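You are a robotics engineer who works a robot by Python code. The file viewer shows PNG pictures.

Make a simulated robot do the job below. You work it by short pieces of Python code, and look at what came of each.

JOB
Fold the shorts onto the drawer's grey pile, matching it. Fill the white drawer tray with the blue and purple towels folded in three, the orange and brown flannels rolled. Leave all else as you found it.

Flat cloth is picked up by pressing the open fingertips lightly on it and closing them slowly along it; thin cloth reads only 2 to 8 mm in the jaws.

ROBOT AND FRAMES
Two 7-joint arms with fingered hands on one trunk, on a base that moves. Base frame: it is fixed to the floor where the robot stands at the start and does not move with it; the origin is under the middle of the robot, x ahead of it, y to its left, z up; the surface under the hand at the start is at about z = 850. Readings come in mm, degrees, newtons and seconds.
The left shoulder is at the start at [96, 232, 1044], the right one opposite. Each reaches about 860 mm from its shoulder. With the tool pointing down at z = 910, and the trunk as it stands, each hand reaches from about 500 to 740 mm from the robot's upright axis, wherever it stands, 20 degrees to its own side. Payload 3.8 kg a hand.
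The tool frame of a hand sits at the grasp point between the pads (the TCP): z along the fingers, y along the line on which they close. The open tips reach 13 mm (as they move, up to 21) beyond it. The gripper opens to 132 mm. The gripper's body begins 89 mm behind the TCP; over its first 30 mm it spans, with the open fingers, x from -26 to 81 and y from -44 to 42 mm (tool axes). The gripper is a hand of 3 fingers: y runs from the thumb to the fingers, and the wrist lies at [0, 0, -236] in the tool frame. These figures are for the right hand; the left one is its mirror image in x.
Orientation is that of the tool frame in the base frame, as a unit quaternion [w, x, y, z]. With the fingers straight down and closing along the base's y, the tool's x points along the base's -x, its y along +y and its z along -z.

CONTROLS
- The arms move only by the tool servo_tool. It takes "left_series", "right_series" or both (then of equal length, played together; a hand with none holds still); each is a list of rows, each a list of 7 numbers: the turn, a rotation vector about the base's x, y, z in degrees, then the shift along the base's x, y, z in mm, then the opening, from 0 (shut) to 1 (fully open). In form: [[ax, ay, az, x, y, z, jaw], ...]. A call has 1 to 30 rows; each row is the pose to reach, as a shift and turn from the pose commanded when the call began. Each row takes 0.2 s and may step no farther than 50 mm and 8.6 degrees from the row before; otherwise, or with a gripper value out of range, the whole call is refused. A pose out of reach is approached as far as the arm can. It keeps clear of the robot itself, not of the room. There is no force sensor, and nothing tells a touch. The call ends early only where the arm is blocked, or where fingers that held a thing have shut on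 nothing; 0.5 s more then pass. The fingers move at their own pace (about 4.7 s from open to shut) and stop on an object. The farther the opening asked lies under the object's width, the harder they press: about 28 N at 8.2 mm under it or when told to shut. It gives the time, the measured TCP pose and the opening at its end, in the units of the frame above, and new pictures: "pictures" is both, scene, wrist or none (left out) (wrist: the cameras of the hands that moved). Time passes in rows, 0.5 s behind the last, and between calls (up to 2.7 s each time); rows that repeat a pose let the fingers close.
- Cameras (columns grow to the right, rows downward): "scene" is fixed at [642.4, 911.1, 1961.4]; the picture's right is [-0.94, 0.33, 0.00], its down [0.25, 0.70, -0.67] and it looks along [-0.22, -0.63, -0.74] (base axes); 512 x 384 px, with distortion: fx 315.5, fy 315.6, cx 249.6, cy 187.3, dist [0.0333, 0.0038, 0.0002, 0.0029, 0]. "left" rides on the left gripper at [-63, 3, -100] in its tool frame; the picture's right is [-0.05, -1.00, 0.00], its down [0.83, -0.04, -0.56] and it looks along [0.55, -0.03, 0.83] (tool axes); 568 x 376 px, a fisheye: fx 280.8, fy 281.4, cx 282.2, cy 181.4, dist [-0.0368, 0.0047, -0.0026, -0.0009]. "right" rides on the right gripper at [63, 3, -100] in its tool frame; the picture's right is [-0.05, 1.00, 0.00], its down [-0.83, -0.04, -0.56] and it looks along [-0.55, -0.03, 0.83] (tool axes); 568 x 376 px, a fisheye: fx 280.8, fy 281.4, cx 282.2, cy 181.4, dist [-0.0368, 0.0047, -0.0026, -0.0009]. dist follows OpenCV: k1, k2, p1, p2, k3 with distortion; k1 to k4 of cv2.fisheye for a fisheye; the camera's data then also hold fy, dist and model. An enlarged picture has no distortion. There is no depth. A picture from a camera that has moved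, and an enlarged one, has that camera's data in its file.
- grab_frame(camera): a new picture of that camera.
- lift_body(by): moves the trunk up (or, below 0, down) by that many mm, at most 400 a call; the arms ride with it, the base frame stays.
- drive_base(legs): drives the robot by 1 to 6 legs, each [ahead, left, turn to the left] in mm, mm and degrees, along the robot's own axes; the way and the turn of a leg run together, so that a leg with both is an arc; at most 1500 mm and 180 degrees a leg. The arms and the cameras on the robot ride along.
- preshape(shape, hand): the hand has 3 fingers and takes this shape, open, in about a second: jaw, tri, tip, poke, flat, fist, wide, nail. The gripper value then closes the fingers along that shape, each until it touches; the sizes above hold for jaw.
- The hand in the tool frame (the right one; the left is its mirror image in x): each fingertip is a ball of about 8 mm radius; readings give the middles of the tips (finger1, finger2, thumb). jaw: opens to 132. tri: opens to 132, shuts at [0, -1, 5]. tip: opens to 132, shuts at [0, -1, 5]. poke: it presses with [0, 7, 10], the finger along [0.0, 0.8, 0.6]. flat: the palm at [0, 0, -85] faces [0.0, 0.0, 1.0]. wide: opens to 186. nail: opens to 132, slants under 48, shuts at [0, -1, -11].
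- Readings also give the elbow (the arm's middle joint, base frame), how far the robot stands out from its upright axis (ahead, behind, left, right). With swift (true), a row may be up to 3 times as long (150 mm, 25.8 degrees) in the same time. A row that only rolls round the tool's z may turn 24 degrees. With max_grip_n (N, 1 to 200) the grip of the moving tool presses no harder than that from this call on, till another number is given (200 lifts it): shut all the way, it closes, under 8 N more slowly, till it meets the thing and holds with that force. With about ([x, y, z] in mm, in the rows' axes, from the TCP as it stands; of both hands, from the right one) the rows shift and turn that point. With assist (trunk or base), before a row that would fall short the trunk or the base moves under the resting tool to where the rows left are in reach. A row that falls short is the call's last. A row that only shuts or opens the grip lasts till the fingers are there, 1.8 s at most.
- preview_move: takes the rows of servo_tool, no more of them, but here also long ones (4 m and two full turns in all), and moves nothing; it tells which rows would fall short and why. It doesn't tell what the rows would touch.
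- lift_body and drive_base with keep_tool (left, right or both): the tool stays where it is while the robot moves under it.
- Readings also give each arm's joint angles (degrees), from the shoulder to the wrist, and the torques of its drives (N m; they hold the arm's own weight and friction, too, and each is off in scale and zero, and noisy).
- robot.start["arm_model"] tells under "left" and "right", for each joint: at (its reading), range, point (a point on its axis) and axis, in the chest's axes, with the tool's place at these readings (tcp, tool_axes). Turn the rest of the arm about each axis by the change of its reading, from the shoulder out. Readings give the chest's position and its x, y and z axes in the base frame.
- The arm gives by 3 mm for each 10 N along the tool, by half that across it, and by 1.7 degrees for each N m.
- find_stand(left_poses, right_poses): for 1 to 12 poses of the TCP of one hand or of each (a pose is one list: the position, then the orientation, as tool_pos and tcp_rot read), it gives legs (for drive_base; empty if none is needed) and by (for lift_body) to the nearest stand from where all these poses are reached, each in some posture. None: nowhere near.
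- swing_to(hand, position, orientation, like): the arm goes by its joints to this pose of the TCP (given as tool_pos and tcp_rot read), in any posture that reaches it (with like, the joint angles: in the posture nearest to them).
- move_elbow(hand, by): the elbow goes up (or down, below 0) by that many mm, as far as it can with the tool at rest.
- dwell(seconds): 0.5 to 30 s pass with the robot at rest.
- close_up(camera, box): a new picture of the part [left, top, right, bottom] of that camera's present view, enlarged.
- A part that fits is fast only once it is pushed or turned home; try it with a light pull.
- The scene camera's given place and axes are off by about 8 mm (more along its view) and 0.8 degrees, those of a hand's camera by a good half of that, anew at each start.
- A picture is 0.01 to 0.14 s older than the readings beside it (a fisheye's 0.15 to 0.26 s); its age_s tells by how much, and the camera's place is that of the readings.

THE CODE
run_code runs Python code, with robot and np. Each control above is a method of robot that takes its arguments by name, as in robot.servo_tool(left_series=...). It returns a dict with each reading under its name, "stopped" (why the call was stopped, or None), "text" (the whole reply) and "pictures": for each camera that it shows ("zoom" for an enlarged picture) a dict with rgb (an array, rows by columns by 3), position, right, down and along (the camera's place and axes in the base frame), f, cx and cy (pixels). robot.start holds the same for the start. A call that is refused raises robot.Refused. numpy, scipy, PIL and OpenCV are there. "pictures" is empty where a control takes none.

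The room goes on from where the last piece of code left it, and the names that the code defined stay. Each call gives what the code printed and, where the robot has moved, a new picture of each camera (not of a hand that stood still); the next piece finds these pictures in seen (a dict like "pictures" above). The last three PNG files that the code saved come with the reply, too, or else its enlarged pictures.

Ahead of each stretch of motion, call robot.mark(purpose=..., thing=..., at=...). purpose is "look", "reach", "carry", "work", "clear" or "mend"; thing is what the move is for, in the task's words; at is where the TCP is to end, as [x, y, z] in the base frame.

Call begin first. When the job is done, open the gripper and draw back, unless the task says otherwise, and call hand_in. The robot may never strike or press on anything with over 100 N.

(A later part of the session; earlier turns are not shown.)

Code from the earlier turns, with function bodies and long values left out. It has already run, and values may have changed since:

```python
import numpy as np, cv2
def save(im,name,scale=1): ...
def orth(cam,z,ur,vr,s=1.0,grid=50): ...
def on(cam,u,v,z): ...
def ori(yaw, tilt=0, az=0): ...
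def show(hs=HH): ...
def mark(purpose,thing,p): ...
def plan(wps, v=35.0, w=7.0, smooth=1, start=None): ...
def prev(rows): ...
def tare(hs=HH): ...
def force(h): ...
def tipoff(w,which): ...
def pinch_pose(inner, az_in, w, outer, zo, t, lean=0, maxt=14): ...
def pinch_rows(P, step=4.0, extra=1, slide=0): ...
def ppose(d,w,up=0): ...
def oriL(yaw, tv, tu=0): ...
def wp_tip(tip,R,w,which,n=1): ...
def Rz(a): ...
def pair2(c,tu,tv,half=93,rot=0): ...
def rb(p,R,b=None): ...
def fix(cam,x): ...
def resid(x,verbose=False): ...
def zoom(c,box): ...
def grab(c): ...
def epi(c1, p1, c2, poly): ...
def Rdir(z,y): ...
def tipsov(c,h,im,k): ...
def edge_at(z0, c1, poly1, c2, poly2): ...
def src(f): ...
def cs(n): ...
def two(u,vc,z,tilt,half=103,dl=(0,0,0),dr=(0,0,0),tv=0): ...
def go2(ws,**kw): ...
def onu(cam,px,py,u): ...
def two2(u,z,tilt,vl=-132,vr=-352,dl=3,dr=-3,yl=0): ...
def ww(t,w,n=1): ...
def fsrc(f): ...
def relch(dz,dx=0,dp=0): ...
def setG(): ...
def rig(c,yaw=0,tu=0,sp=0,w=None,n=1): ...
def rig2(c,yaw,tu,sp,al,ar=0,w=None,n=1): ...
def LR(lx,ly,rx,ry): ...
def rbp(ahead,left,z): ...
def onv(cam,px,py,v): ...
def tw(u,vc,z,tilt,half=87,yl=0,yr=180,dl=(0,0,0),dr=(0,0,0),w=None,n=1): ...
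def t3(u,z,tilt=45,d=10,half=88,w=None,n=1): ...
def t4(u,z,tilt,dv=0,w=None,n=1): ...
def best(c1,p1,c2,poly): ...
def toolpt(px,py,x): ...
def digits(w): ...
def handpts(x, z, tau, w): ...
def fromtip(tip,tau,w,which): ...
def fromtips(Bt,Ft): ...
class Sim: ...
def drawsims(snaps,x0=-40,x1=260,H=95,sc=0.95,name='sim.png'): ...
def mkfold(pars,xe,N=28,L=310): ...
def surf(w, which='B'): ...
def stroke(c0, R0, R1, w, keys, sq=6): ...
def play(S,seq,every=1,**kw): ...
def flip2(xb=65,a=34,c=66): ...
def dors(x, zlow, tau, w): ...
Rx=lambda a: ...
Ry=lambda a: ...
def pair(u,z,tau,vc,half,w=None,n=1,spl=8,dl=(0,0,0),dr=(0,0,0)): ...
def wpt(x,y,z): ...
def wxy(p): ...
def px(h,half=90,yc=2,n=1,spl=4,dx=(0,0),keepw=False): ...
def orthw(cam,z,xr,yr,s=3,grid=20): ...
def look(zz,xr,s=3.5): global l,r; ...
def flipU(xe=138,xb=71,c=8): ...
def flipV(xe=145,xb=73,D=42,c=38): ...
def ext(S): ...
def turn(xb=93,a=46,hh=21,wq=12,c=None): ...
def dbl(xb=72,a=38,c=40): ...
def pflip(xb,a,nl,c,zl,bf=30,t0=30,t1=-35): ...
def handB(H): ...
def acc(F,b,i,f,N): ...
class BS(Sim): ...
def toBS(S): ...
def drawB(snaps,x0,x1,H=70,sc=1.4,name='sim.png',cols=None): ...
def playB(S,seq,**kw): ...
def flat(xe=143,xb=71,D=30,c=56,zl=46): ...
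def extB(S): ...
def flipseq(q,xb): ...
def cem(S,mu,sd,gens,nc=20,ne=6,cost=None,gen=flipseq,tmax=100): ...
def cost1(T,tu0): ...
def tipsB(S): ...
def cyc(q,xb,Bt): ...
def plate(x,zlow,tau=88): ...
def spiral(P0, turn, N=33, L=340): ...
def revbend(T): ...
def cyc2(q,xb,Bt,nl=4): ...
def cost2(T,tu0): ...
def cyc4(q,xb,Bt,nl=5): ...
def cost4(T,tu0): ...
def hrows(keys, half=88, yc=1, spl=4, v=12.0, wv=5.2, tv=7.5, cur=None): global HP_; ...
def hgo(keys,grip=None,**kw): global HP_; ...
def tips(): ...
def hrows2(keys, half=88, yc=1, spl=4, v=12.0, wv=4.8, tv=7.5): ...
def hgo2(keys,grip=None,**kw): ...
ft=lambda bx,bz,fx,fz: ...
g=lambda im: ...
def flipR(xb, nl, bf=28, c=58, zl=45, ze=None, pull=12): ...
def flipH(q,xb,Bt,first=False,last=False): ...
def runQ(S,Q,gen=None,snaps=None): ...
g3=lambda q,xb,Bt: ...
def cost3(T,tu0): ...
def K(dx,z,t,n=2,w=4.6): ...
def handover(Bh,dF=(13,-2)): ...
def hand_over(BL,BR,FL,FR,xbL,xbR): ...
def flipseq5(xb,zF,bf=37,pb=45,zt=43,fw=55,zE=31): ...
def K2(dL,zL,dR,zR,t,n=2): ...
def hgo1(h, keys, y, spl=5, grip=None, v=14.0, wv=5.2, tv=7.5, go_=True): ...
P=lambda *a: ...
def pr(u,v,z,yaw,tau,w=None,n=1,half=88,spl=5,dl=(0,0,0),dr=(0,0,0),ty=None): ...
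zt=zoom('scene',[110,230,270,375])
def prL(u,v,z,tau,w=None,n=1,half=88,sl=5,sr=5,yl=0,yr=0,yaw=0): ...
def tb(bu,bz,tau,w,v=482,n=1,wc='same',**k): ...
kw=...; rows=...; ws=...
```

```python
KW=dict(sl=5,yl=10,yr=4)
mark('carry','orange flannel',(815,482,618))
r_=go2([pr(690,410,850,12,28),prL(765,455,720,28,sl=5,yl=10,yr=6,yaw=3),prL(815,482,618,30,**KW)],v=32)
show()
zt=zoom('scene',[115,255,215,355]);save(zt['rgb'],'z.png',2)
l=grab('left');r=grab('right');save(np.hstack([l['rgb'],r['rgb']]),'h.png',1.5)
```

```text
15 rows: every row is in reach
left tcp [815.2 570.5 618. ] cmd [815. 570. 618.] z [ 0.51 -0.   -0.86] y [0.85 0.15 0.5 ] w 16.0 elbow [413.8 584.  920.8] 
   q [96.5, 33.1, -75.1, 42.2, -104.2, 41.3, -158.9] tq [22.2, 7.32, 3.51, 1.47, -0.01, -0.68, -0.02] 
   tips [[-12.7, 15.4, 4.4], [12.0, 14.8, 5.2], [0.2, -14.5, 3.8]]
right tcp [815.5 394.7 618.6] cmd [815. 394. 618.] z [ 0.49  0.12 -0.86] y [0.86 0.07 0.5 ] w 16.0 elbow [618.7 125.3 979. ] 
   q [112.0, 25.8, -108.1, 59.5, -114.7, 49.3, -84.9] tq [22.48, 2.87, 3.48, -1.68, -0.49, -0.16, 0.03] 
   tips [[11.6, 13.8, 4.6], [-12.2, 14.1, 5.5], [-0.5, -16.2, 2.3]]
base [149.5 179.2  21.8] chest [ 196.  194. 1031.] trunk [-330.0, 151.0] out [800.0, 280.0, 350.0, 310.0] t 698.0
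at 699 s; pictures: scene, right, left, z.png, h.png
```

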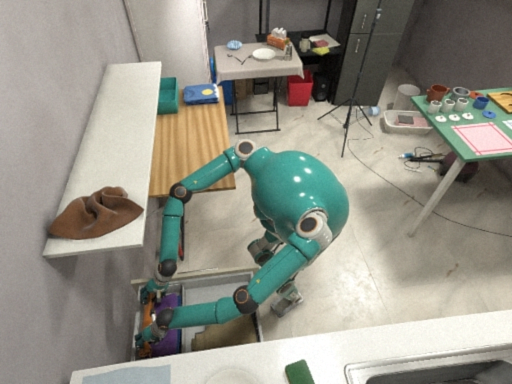

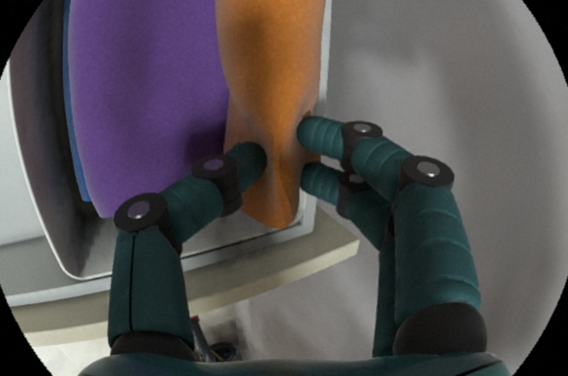

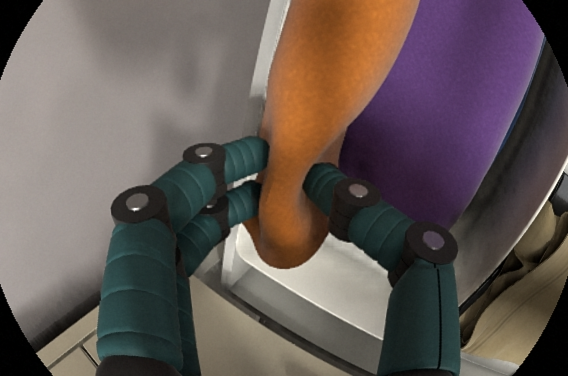

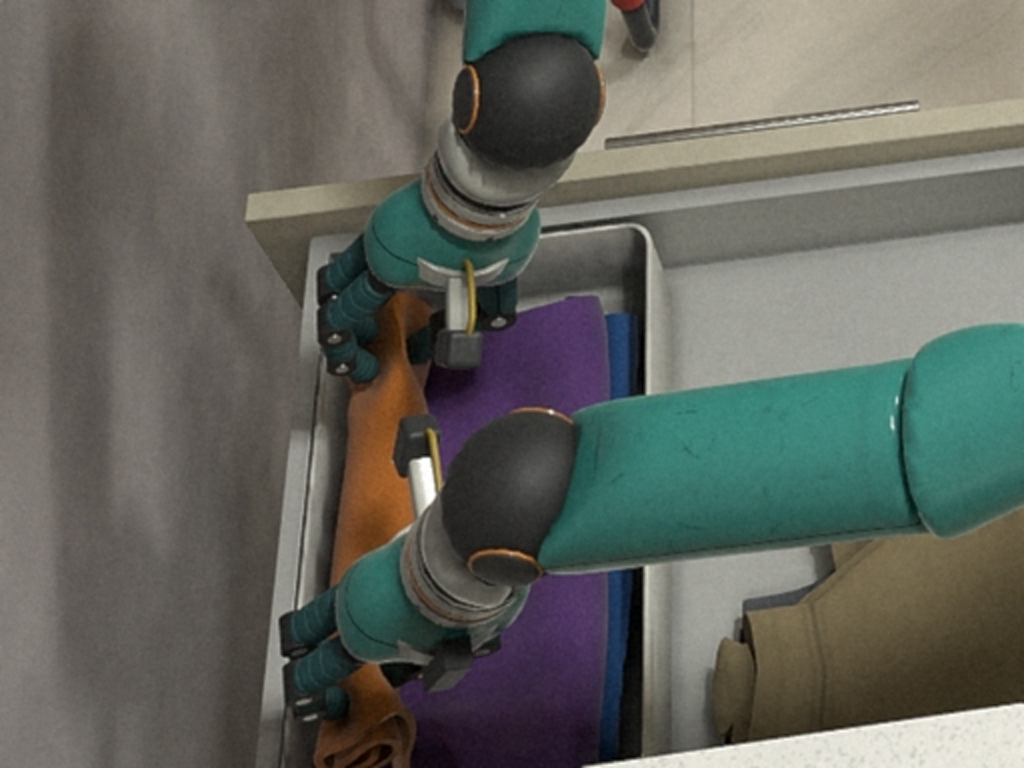

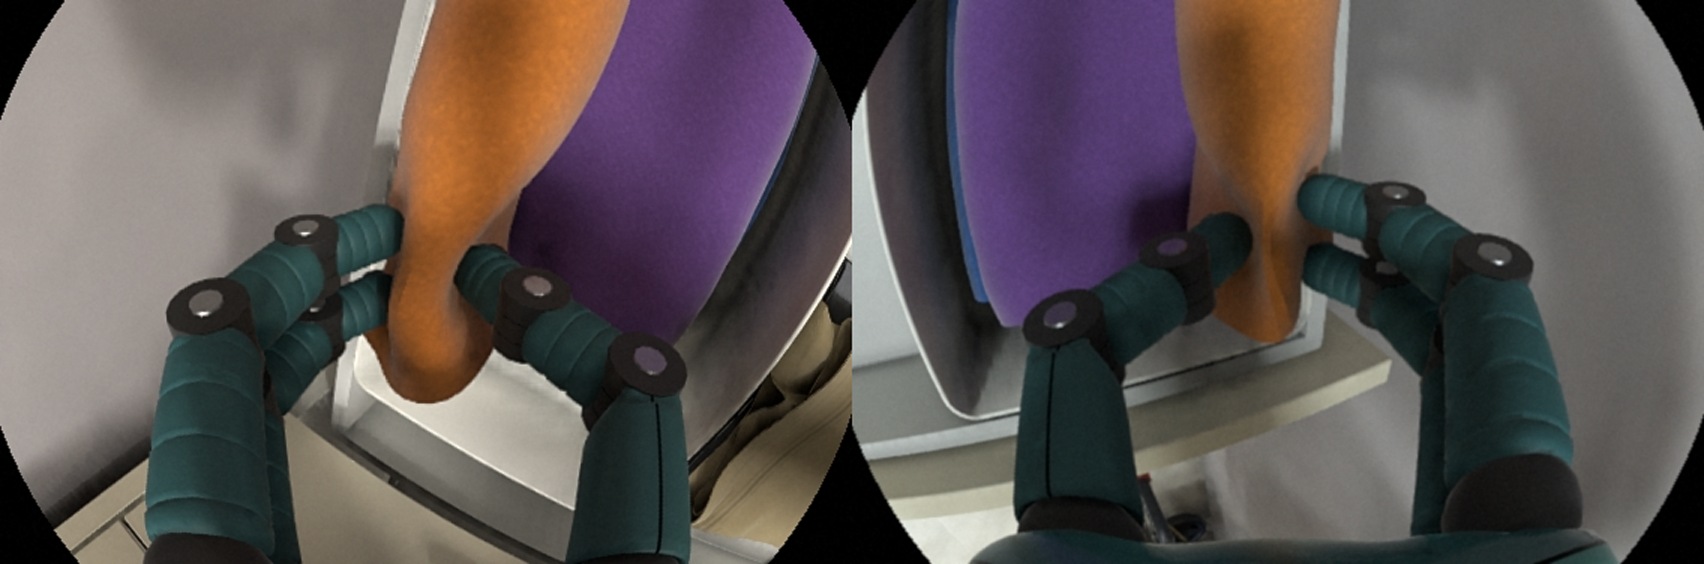

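```python
mark('carry','orange flannel',(778,482,554))
r_=go2([prL(813,482,598,30,n=2,**KW),prL(795,482,573,27,n=2,**KW),prL(778,482,554,24,n=2,**KW)],v=14)
show()
zt=zoom('scene',[115,275,205,365]);save(zt['rgb'],'z.png',2)
l=grab('left');r=grab('right');save(np.hstack([l['rgb'],r['rgb']]),'h.png',1.5)
print(force('left'),force('right'))
```

```text
7 rows: every row is in reach
left tcp [777.9 570.9 554.4] cmd [778. 570. 554.] z [ 0.42 -0.01 -0.91] y [0.9  0.16 0.41] w 16.0 elbow [406.6 573.3 893.1] 
   q [92.1, 30.2, -75.3, 37.1, -101.2, 41.6, -163.9] tq [21.0, 5.71, 3.34, 1.03, 0.19, -0.48, -0.15] 
   tips [[-12.7, 15.4, 4.4], [12.0, 14.8, 5.2], [0.4, -16.1, 3.0]]
right tcp [778.2 394.1 554.4] cmd [778. 394. 554.] z [ 0.4   0.11 -0.91] y [0.91 0.06 0.41] w 15.8 elbow [603.8 133.4 937.8] 
   q [105.8, 21.4, -107.3, 53.9, -112.1, 46.8, -87.4] tq [20.97, 2.28, 3.35, -0.71, -0.03, -0.26, -0.09] 
   tips [[12.4, 14.9, 3.6], [-12.2, 14.1, 5.5], [-0.5, -16.2, 2.3]]
base [149.5 179.2  21.8] chest [ 196.  194. 1031.] trunk [-330.0, 151.0] out [770.0, 280.0, 340.0, 300.0] t 700.4
[ 10.8   0.3 -16.6] [ 2.   1.7 -7.6]
at 700 s; pictures: scene, right, left, z.png, h.png
```

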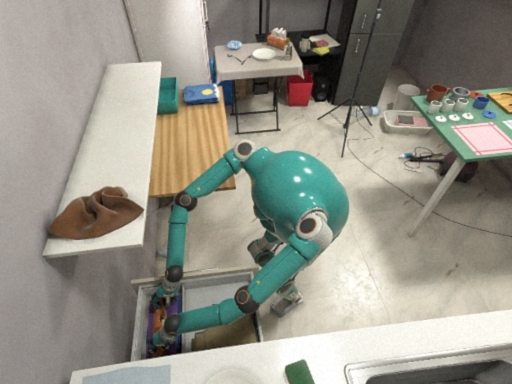

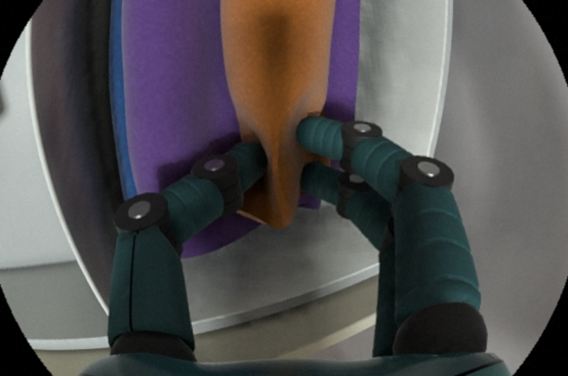

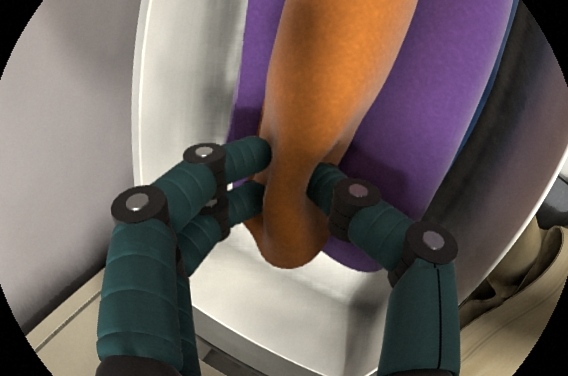

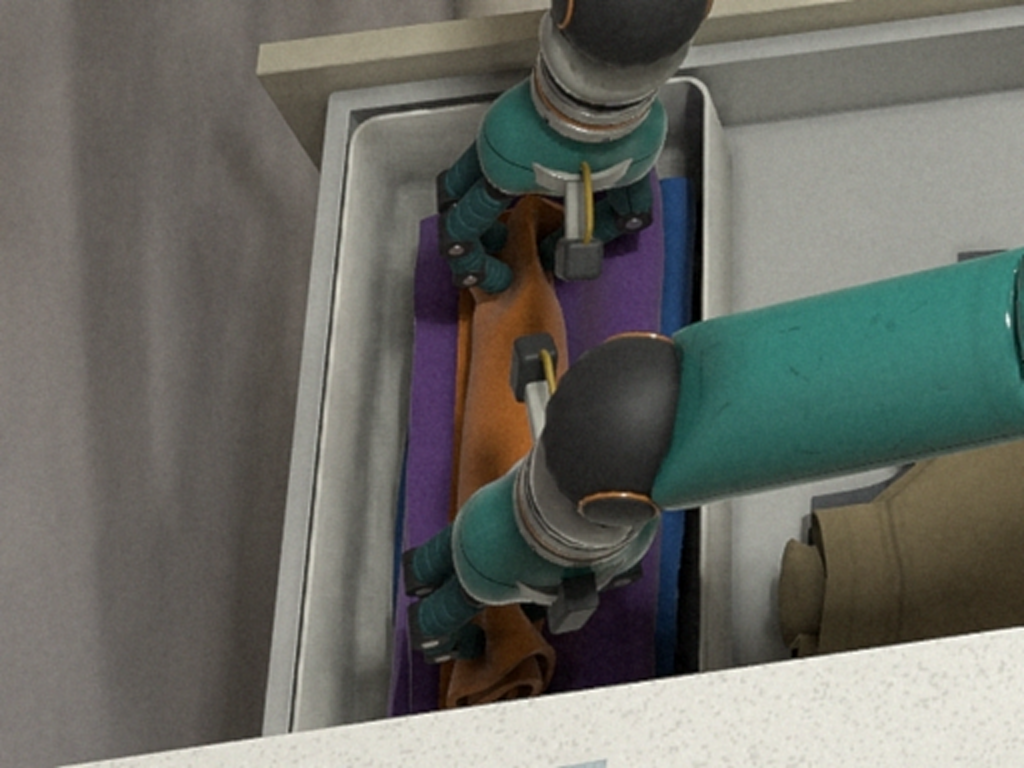

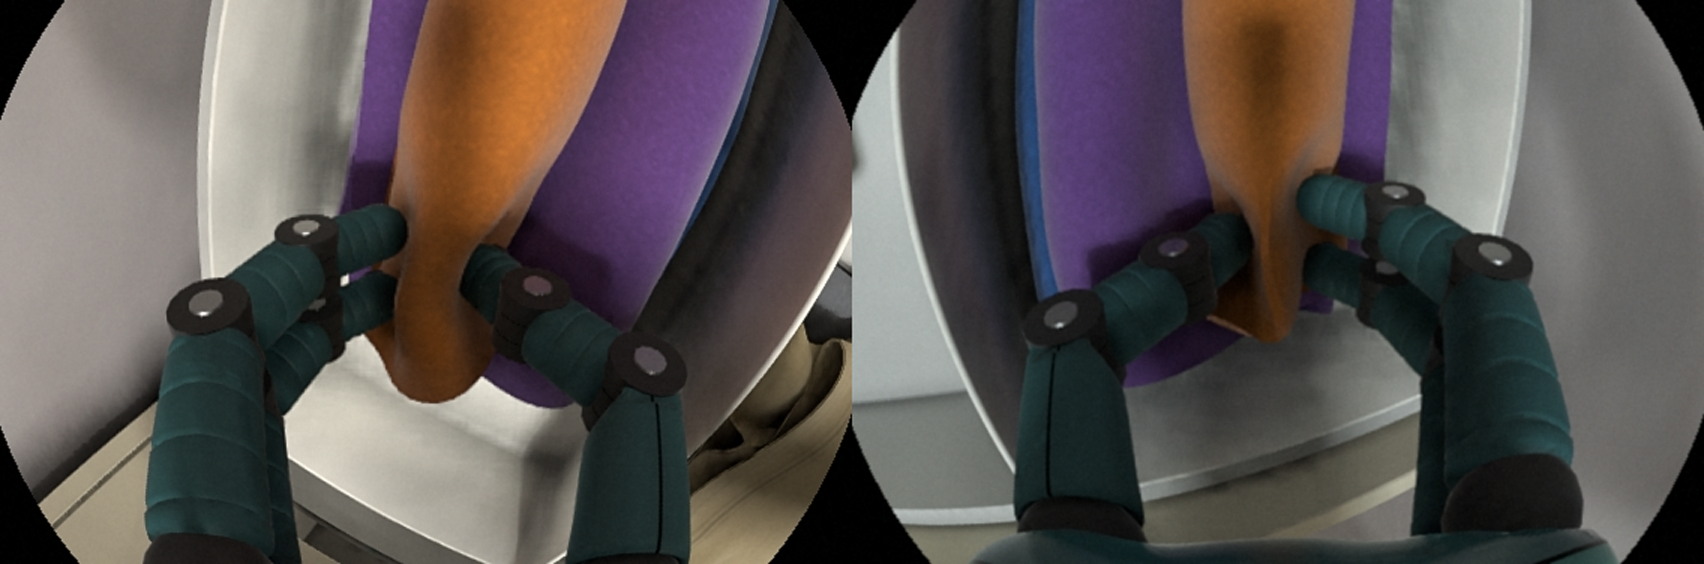

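```python
mark('work','orange flannel',(788,482,563))
r_=go2([tb(763,542,30,46,n=6,**KW)],v=14)
show()
zt=zoom('scene',[115,275,205,365]);save(zt['rgb'],'z.png',2)
l=grab('left');r=grab('right');save(np.hstack([l['rgb'],r['rgb']]),'h.png',1.5)
save(np.hstack([orth(l,548,(690,890),(480,640),3,20),orth(r,548,(690,890),(320,480),3,20)]),'o.png',1)
```

```text
6 rows: every row is in reach
left tcp [787.9 571.  561.4] cmd [788.  570.  561.6] z [ 0.5   0.   -0.86] y [0.85 0.15 0.5 ] w 46.8 elbow [399.1 587.3 893.9] 
   q [91.4, 33.0, -77.2, 43.4, -107.6, 35.8, -155.9] tq [20.64, 7.02, 3.71, 1.12, 0.11, -0.72, -0.12] 
   tips [[-12.0, 32.0, 4.2], [12.4, 31.2, 4.6], [-0.3, -32.3, 3.7]]
right tcp [787.5 394.7 561.9] cmd [788.  394.  561.6] z [ 0.49  0.12 -0.86] y [0.86 0.06 0.5 ] w 46.5 elbow [604.4 135.8 943. ] 
   q [106.9, 21.4, -110.2, 56.8, -120.4, 47.3, -78.4] tq [22.13, 2.9, 3.07, -1.16, -0.44, 0.05, -0.02] 
   tips [[11.5, 31.4, 4.9], [-11.8, 31.3, 5.3], [0.2, -32.7, 3.7]]
base [149.5 179.2  21.8] chest [ 196.  194. 1031.] trunk [-330.0, 151.0] out [790.0, 280.0, 360.0, 300.0] t 702.1
at 702 s; pictures: scene, right, left, z.png, h.png, o.png
```

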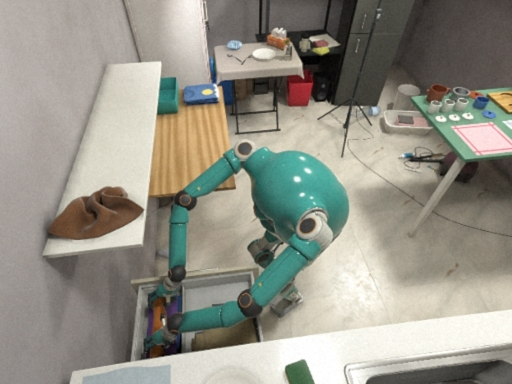

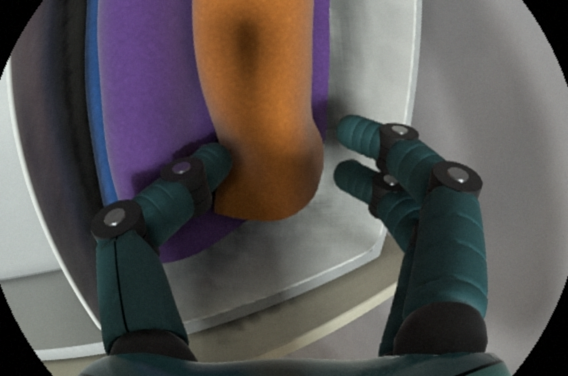

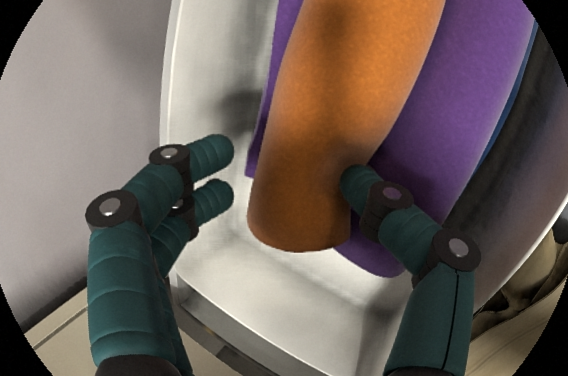

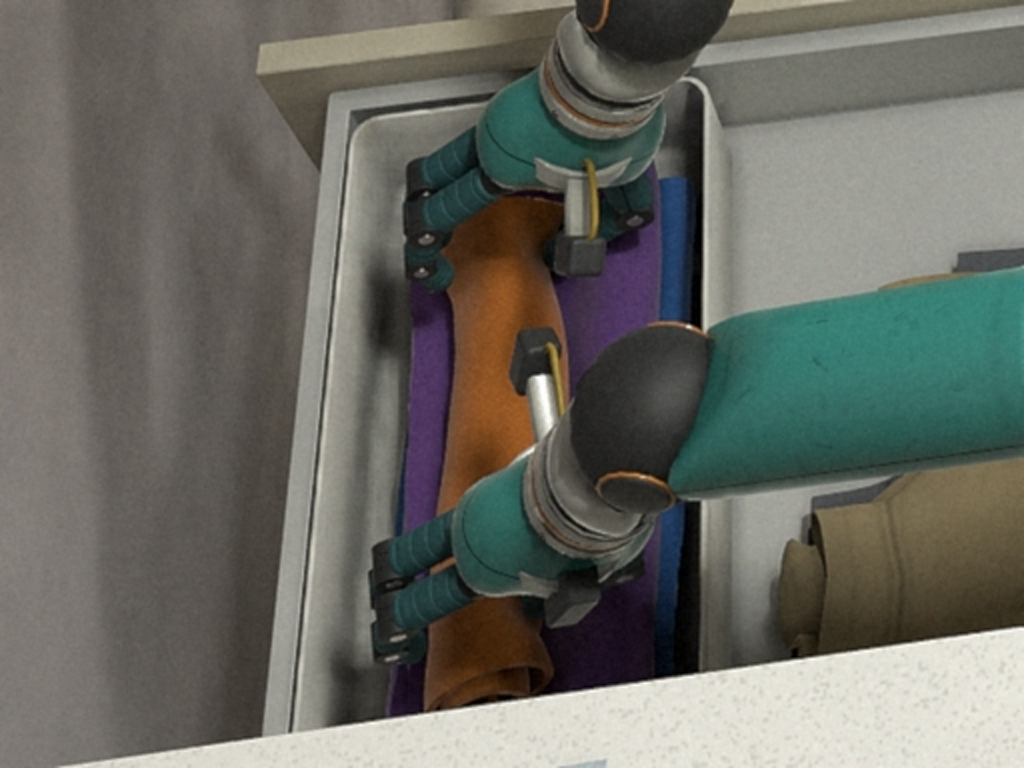

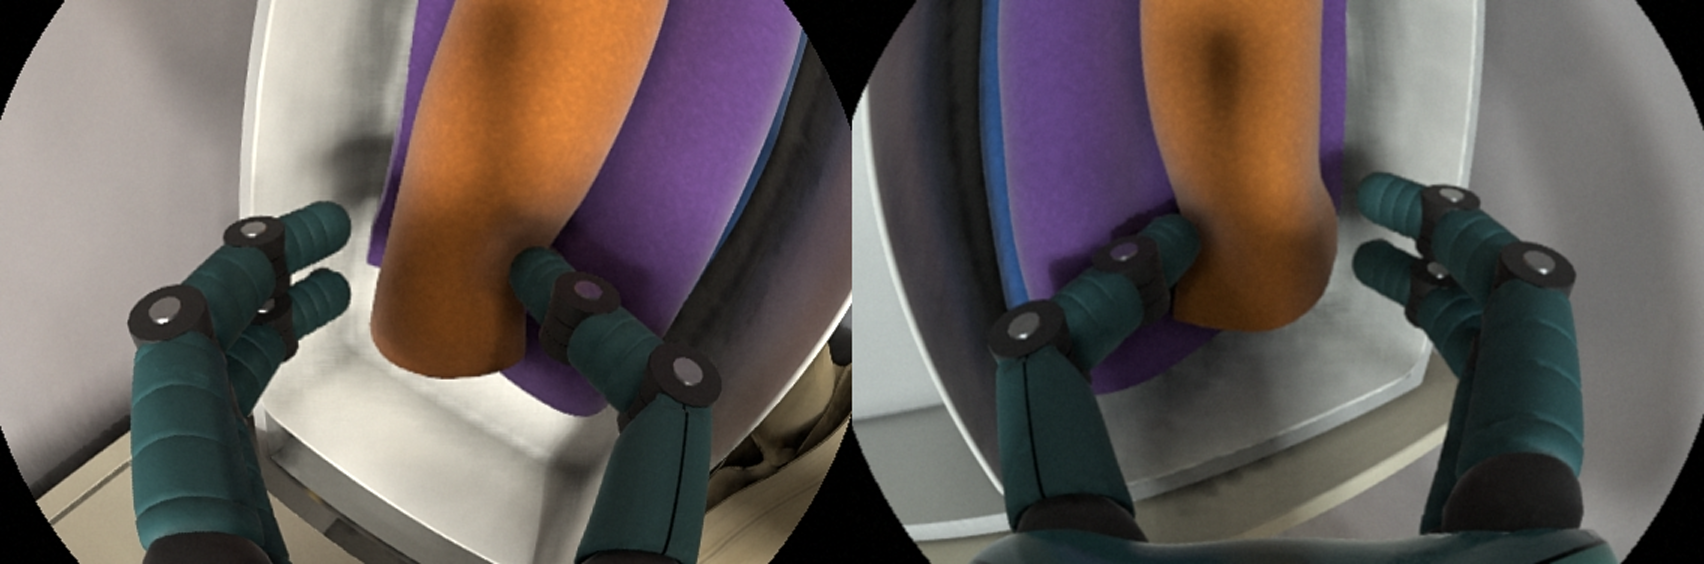

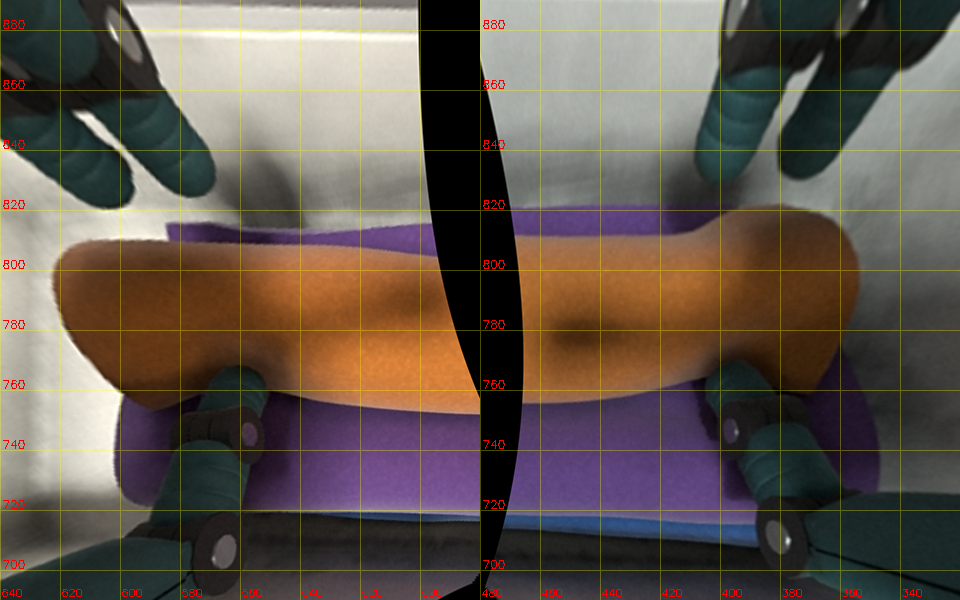

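```python
mark('work','orange flannel',(842,482,586))
r_=go2([tb(773,553,32,46,n=2,wc=46,**KW),tb(790,565,34,46,n=2,wc=46,**KW),tb(810,570,36,46,n=2,wc=46,**KW),tb(823,567,37,46,n=2,wc=46,**KW)],v=12)
show()
zt=zoom('scene',[115,275,205,365]);save(zt['rgb'],'z.png',2)
l=grab('left');r=grab('right');save(np.hstack([l['rgb'],r['rgb']]),'h.png',1.5)
save(np.hstack([orth(l,545,(700,900),(480,640),3,20),orth(r,545,(700,900),(320,480),3,20)]),'o.png',1)
```

```text
8 rows: every row is in reach
left tcp [844.7 570.2 590.1] cmd [845.4 570.  589.6] z [ 0.6   0.02 -0.8 ] y [0.79 0.14 0.6 ] w 46.8 elbow [431.5 528.4 901.1] 
   q [96.9, 22.3, -80.9, 21.5, -90.2, 28.7, -173.5] tq [21.83, 5.34, 2.03, 0.82, 0.01, -0.79, -0.01] 
   tips [[-12.0, 32.0, 4.2], [12.4, 31.2, 4.6], [-0.3, -32.3, 3.7]]
right tcp [845.2 394.6 589.7] cmd [845.4 394.  589.6] z [ 0.59  0.12 -0.8 ] y [0.8  0.06 0.6 ] w 46.5 elbow [603.7 138.5 945. ] 
   q [107.9, 21.0, -110.8, 49.7, -122.9, 44.9, -80.8] tq [22.69, 2.22, 3.1, -1.75, -0.51, 0.04, 0.03] 
   tips [[11.5, 31.4, 4.9], [-11.8, 31.3, 5.3], [0.2, -32.7, 3.7]]
base [149.5 179.2  21.8] chest [ 197.  194. 1030.] trunk [-330.0, 151.0] out [840.0, 280.0, 310.0, 300.0] t 704.2
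at 704 s; pictures: scene, right, left, z.png, h.png, o.png
```

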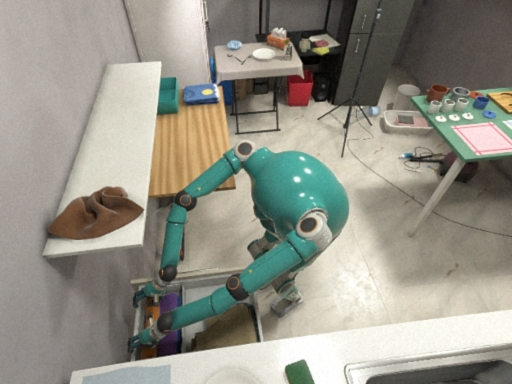

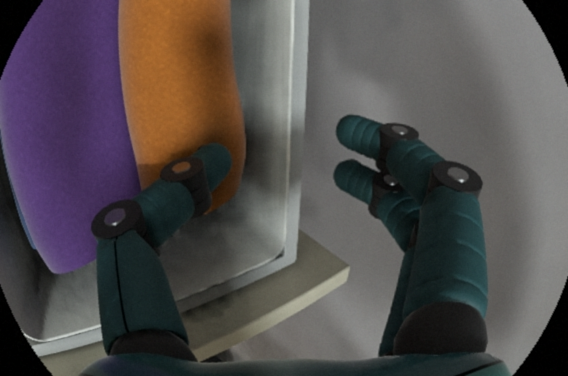

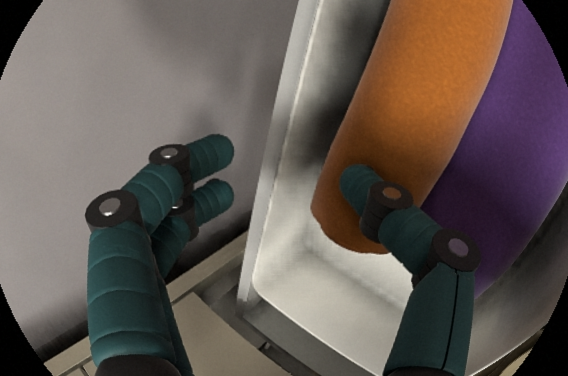

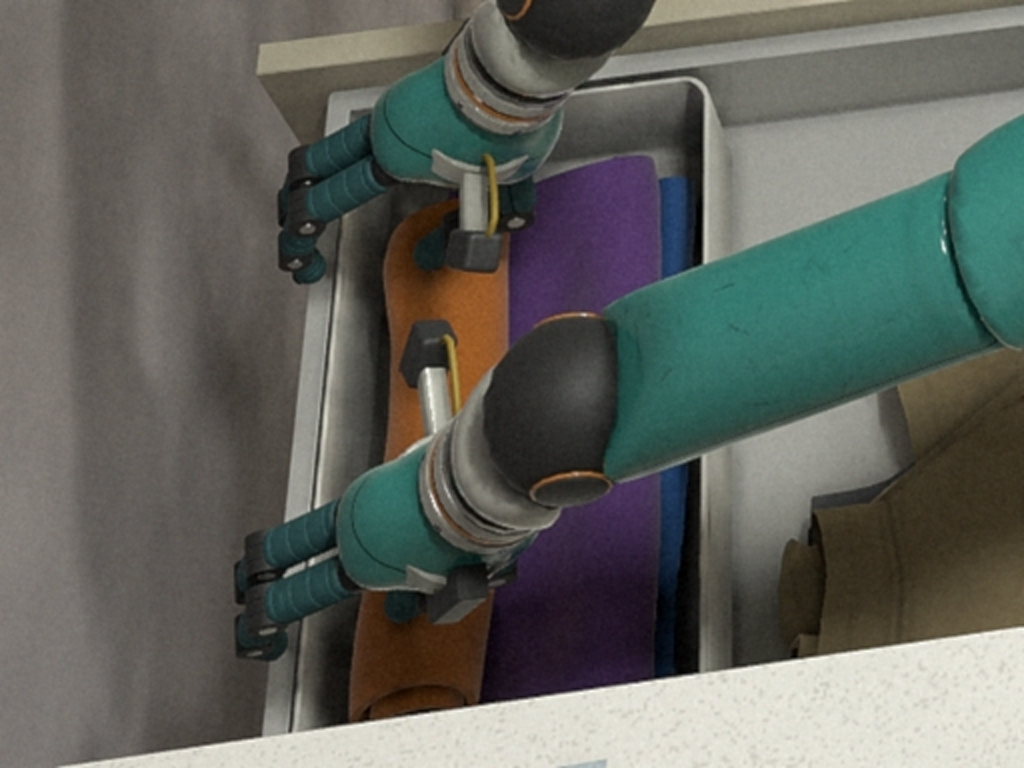

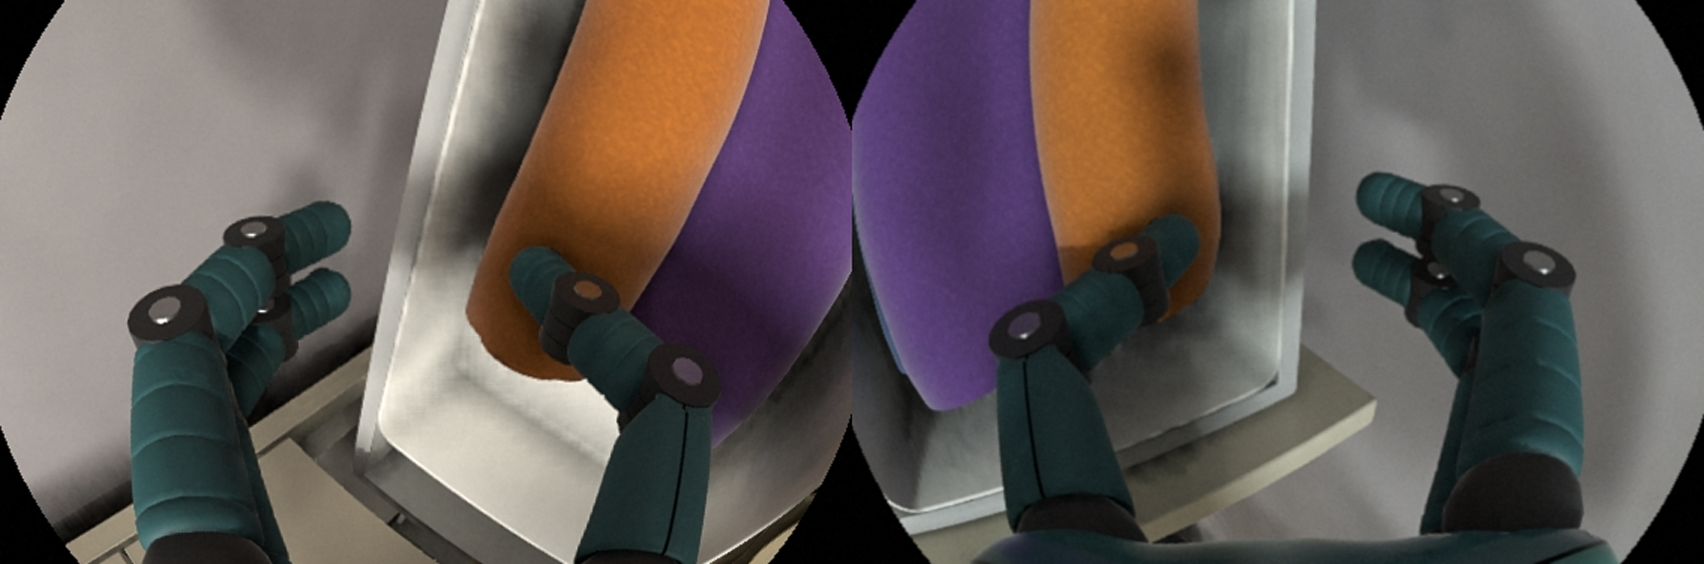

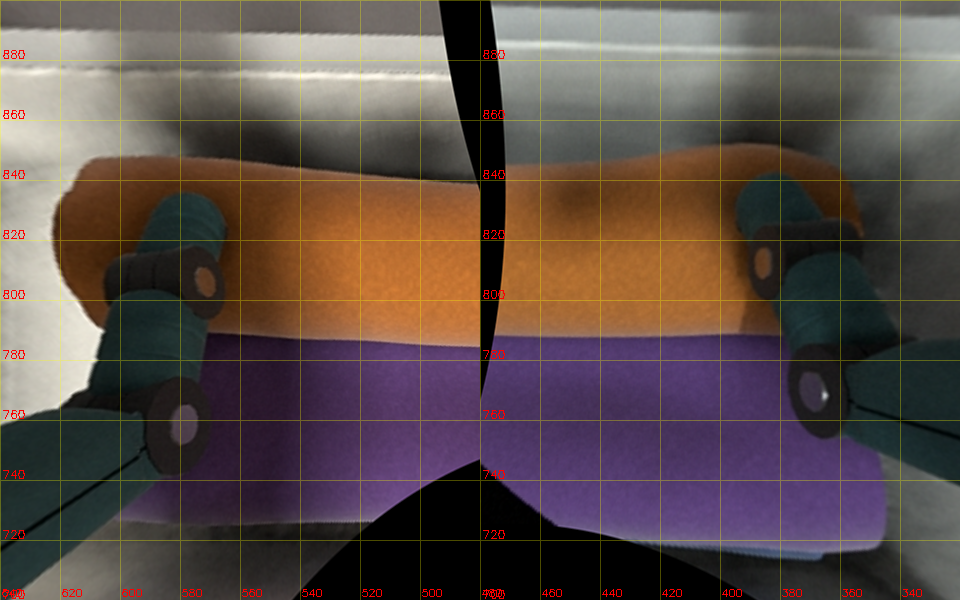

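```python
mark('work','orange flannel',(795,482,590))
r_=go2([tb(820,582,36,46,n=2,wc=46,**KW),tb(785,582,34,46,n=2,wc=46,**KW),tb(772,566,33,46,n=2,wc=46,**KW)],v=16)
zt=zoom('scene',[115,275,205,365]);save(zt['rgb'],'z.png',2)
l=grab('left');r=grab('right');save(np.hstack([l['rgb'],r['rgb']]),'h.png',1.5)
save(np.hstack([orth(l,542,(700,900),(480,640),3,20),orth(r,542,(700,900),(320,480),3,20)]),'o.png',1)
```

```text
7 rows: every row is in reach
at 706 s; pictures: scene, right, left, z.png, h.png, o.png
```

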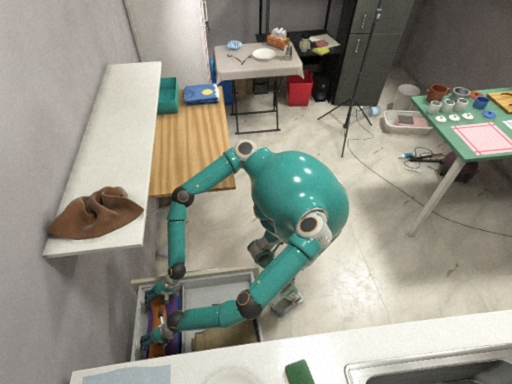

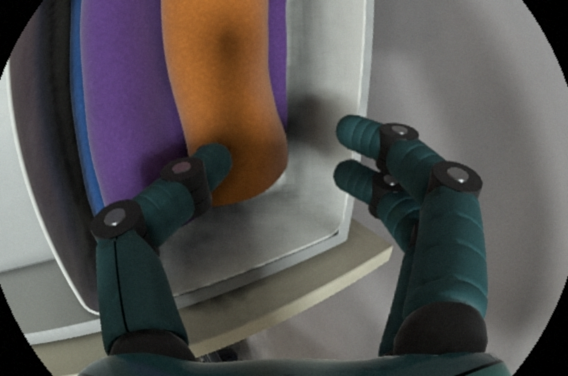

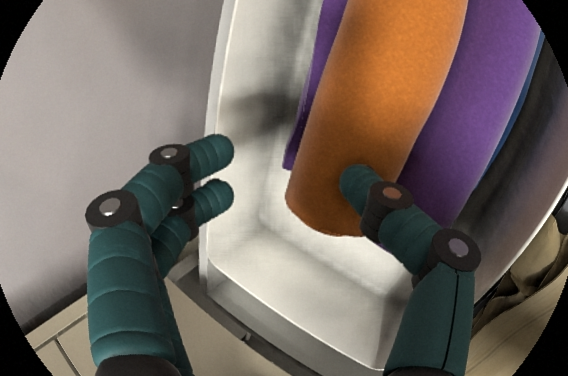

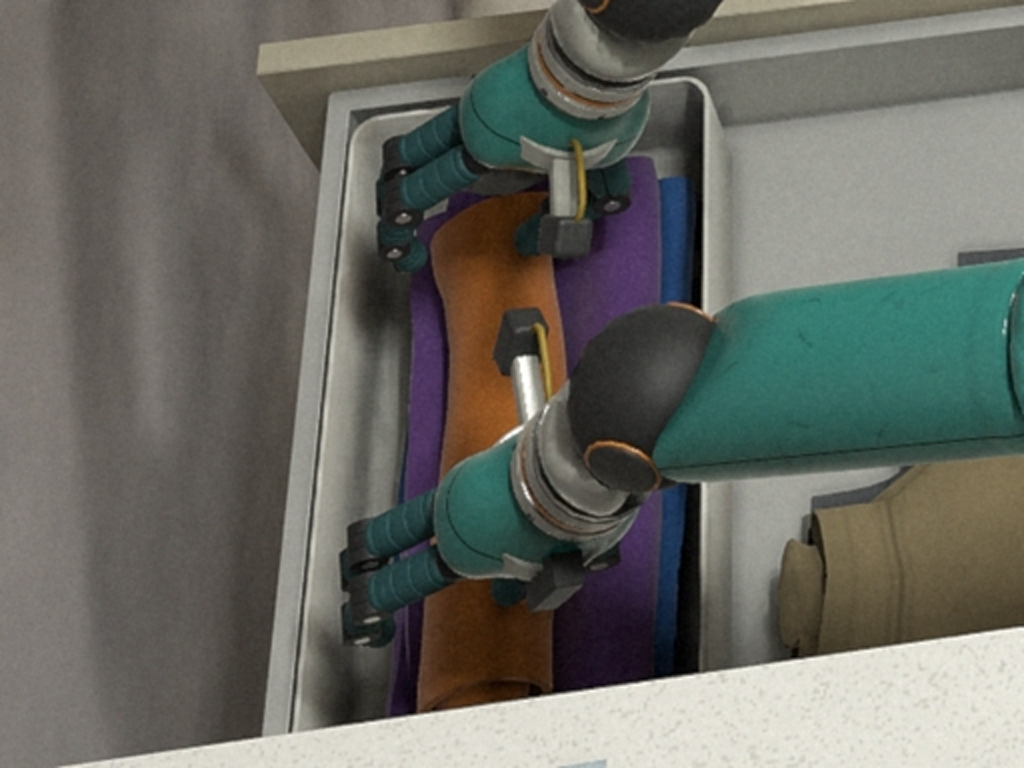

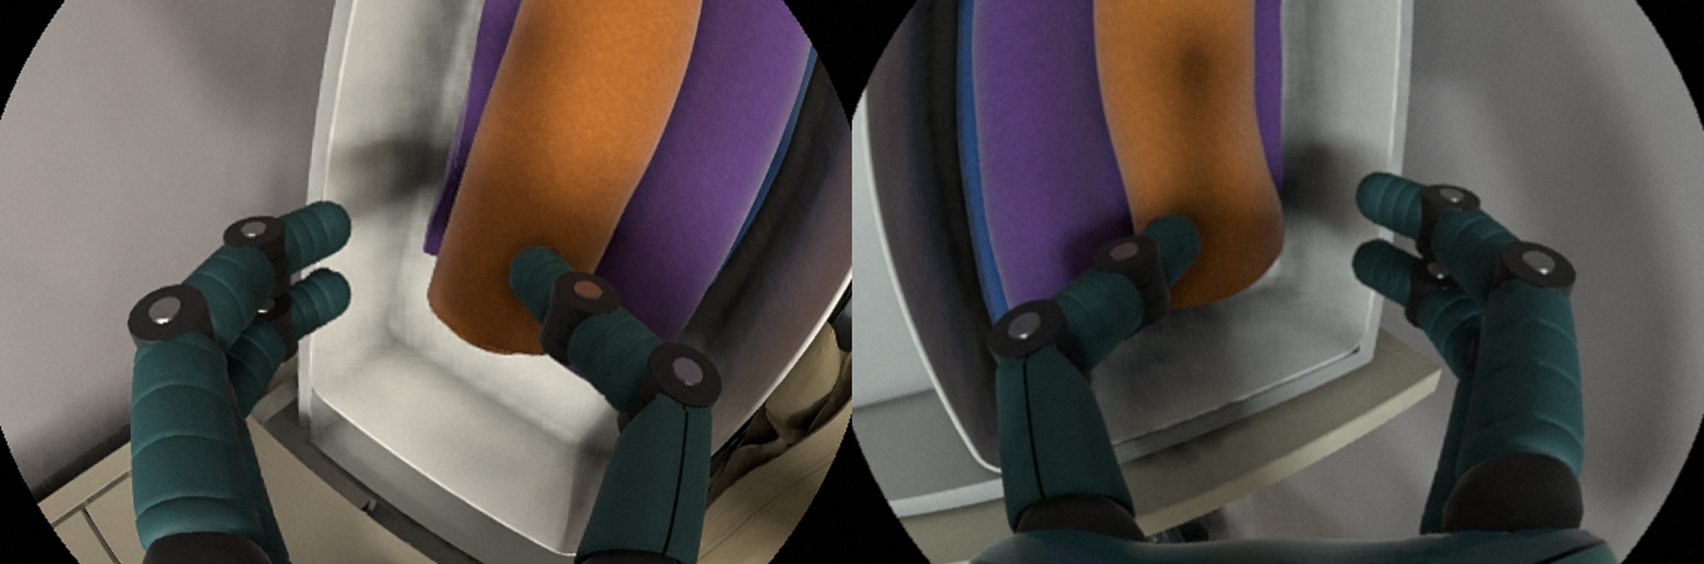

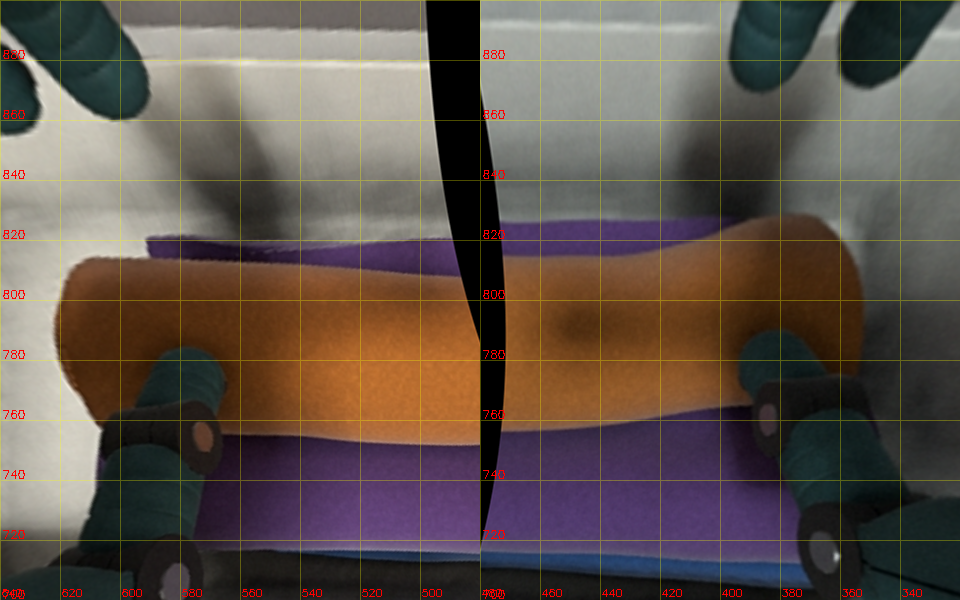

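```python
mark('mend','orange flannel',(840,482,584))
K1=dict(sl=5,yl=10,yr=4,sr=9,half=82);KW2=dict(sl=5,yl=10,yr=4,sr=12,half=76)
ws=[tb(756,564,32,46,n=2,wc=46,**K1),tb(747,551,31,46,n=1,wc=46,**KW2),tb(750,535,31,46,n=2,wc=46,**KW2),
    tb(756,536,31,46,n=1,wc=46,**KW2),tb(770,552,32,46,n=2,wc=46,**KW2),tb(797,563,34,46,n=3,wc=46,**KW2)]
r_=go2(ws,v=12)
zt=zoom('scene',[115,275,205,365]);save(zt['rgb'],'z.png',2)
l=grab('left');r=grab('right')
save(np.hstack([orth(l,542,(700,900),(480,640),3,20),orth(r,542,(700,900),(320,480),3,20)]),'o.png',1)
```

```text
12 rows: every row is in reach
at 710 s; pictures: scene, right, left, z.png, o.png
```

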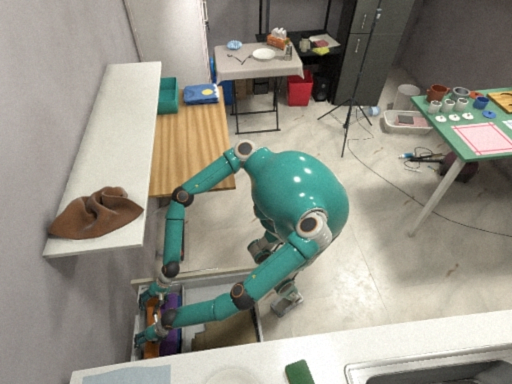

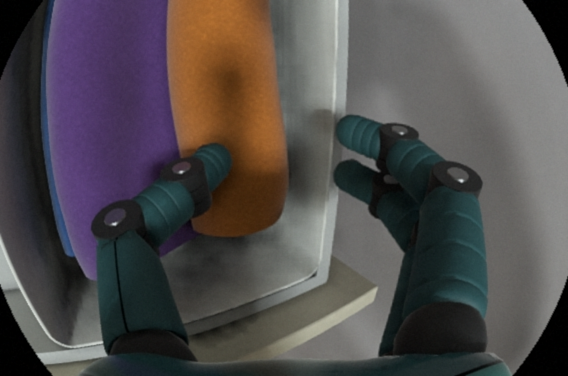

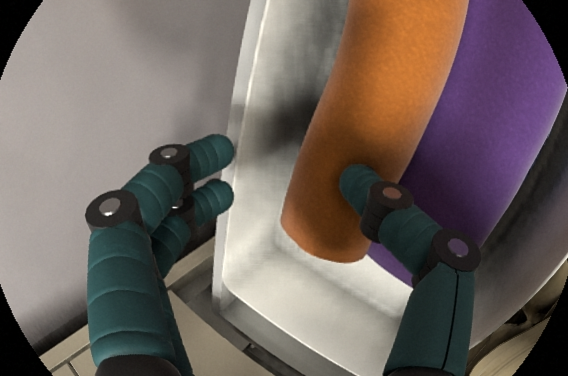

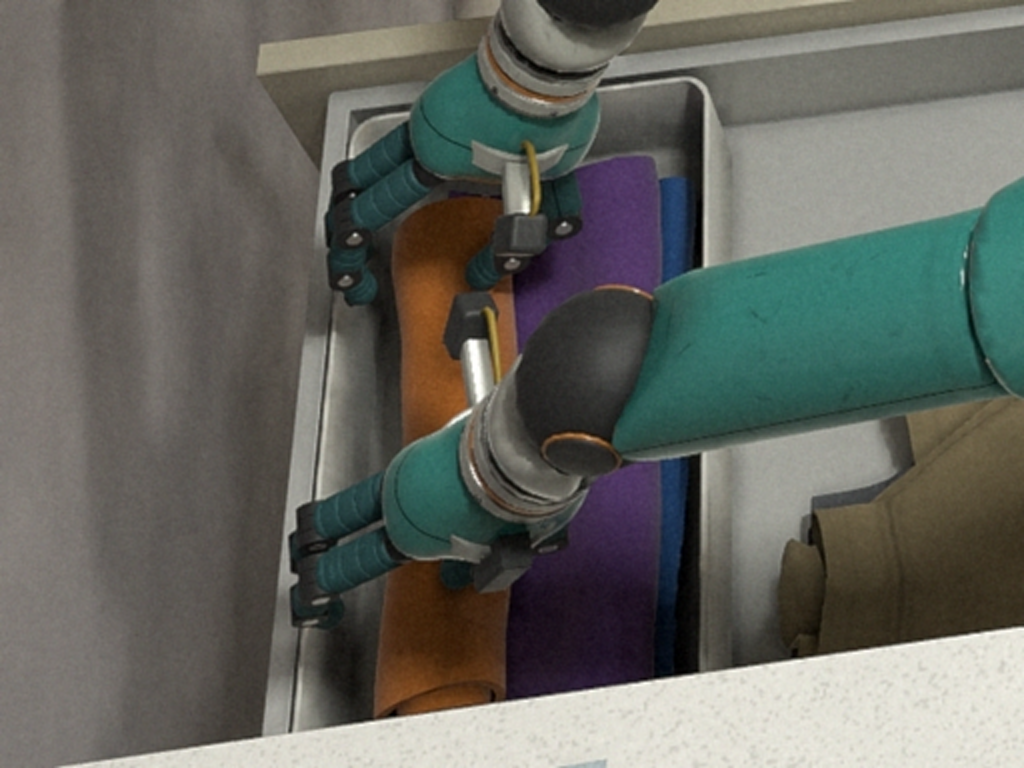

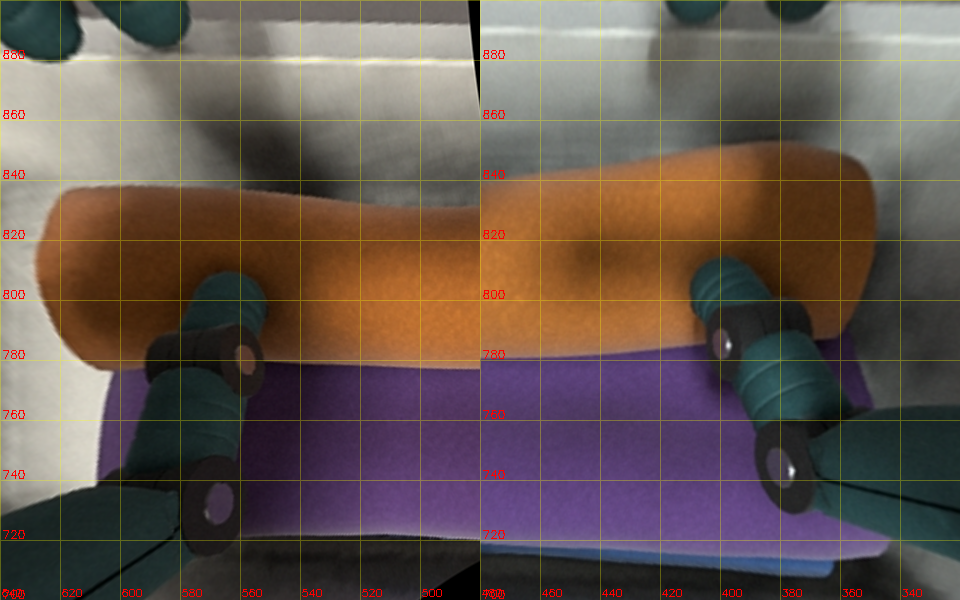

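```python
ws=[tb(820,561,39,46,n=2,wc=46,**KW2),tb(846,558,45,46,n=3,wc=46,**KW2)]
r_=go2(ws,v=12)
show()
zt=zoom('scene',[115,275,205,365]);save(zt['rgb'],'z.png',2)
l=grab('left');r=grab('right')
save(np.hstack([orth(l,542,(720,920),(480,640),3,20),orth(r,542,(720,920),(320,480),3,20)]),'o.png',1)
```

```text
5 rows: left hand would fall short: row 5 (row 5: joint 7 at its end (1 is at the shoulder); short by 5.0 mm and 1.0 degrees; the last pose is in reach with the trunk moved by -100.0 mm; with assist the robot looks for a place from which the rows are in reach)
NOT RUN
left tcp [821.5 558.3 584.5] cmd [820.6 558.  584.3] z [ 0.56  0.   -0.83] y [0.82 0.14 0.55] w 46.8 elbow [420.2 565.9 911.9] 
   q [97.3, 29.6, -87.5, 37.8, -98.0, 30.1, -156.4] tq [21.58, 6.05, 3.13, -0.32, 0.04, -0.55, -0.04] 
   tips [[-12.0, 32.0, 4.2], [12.4, 31.2, 4.6], [-0.3, -32.3, 3.7]]
right tcp [820.7 406.5 583.8] cmd [820.6 406.  584.3] z [ 0.53  0.24 -0.81] y [0.83 0.06 0.56] w 46.5 elbow [614.1 121.9 953. ] 
   q [108.2, 24.6, -111.3, 57.5, -125.6, 39.2, -76.0] tq [22.17, 2.63, 3.34, -1.8, -0.39, -0.11, -0.02] 
   tips [[11.5, 31.4, 4.9], [-11.8, 31.3, 5.3], [0.2, -32.7, 3.7]]
base [149.5 179.2  21.8] chest [ 197.  194. 1030.] trunk [-330.0, 151.0] out [810.0, 280.0, 340.0, 310.0] t 709.6
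at 710 s; pictures: scene, z.png, o.png
```

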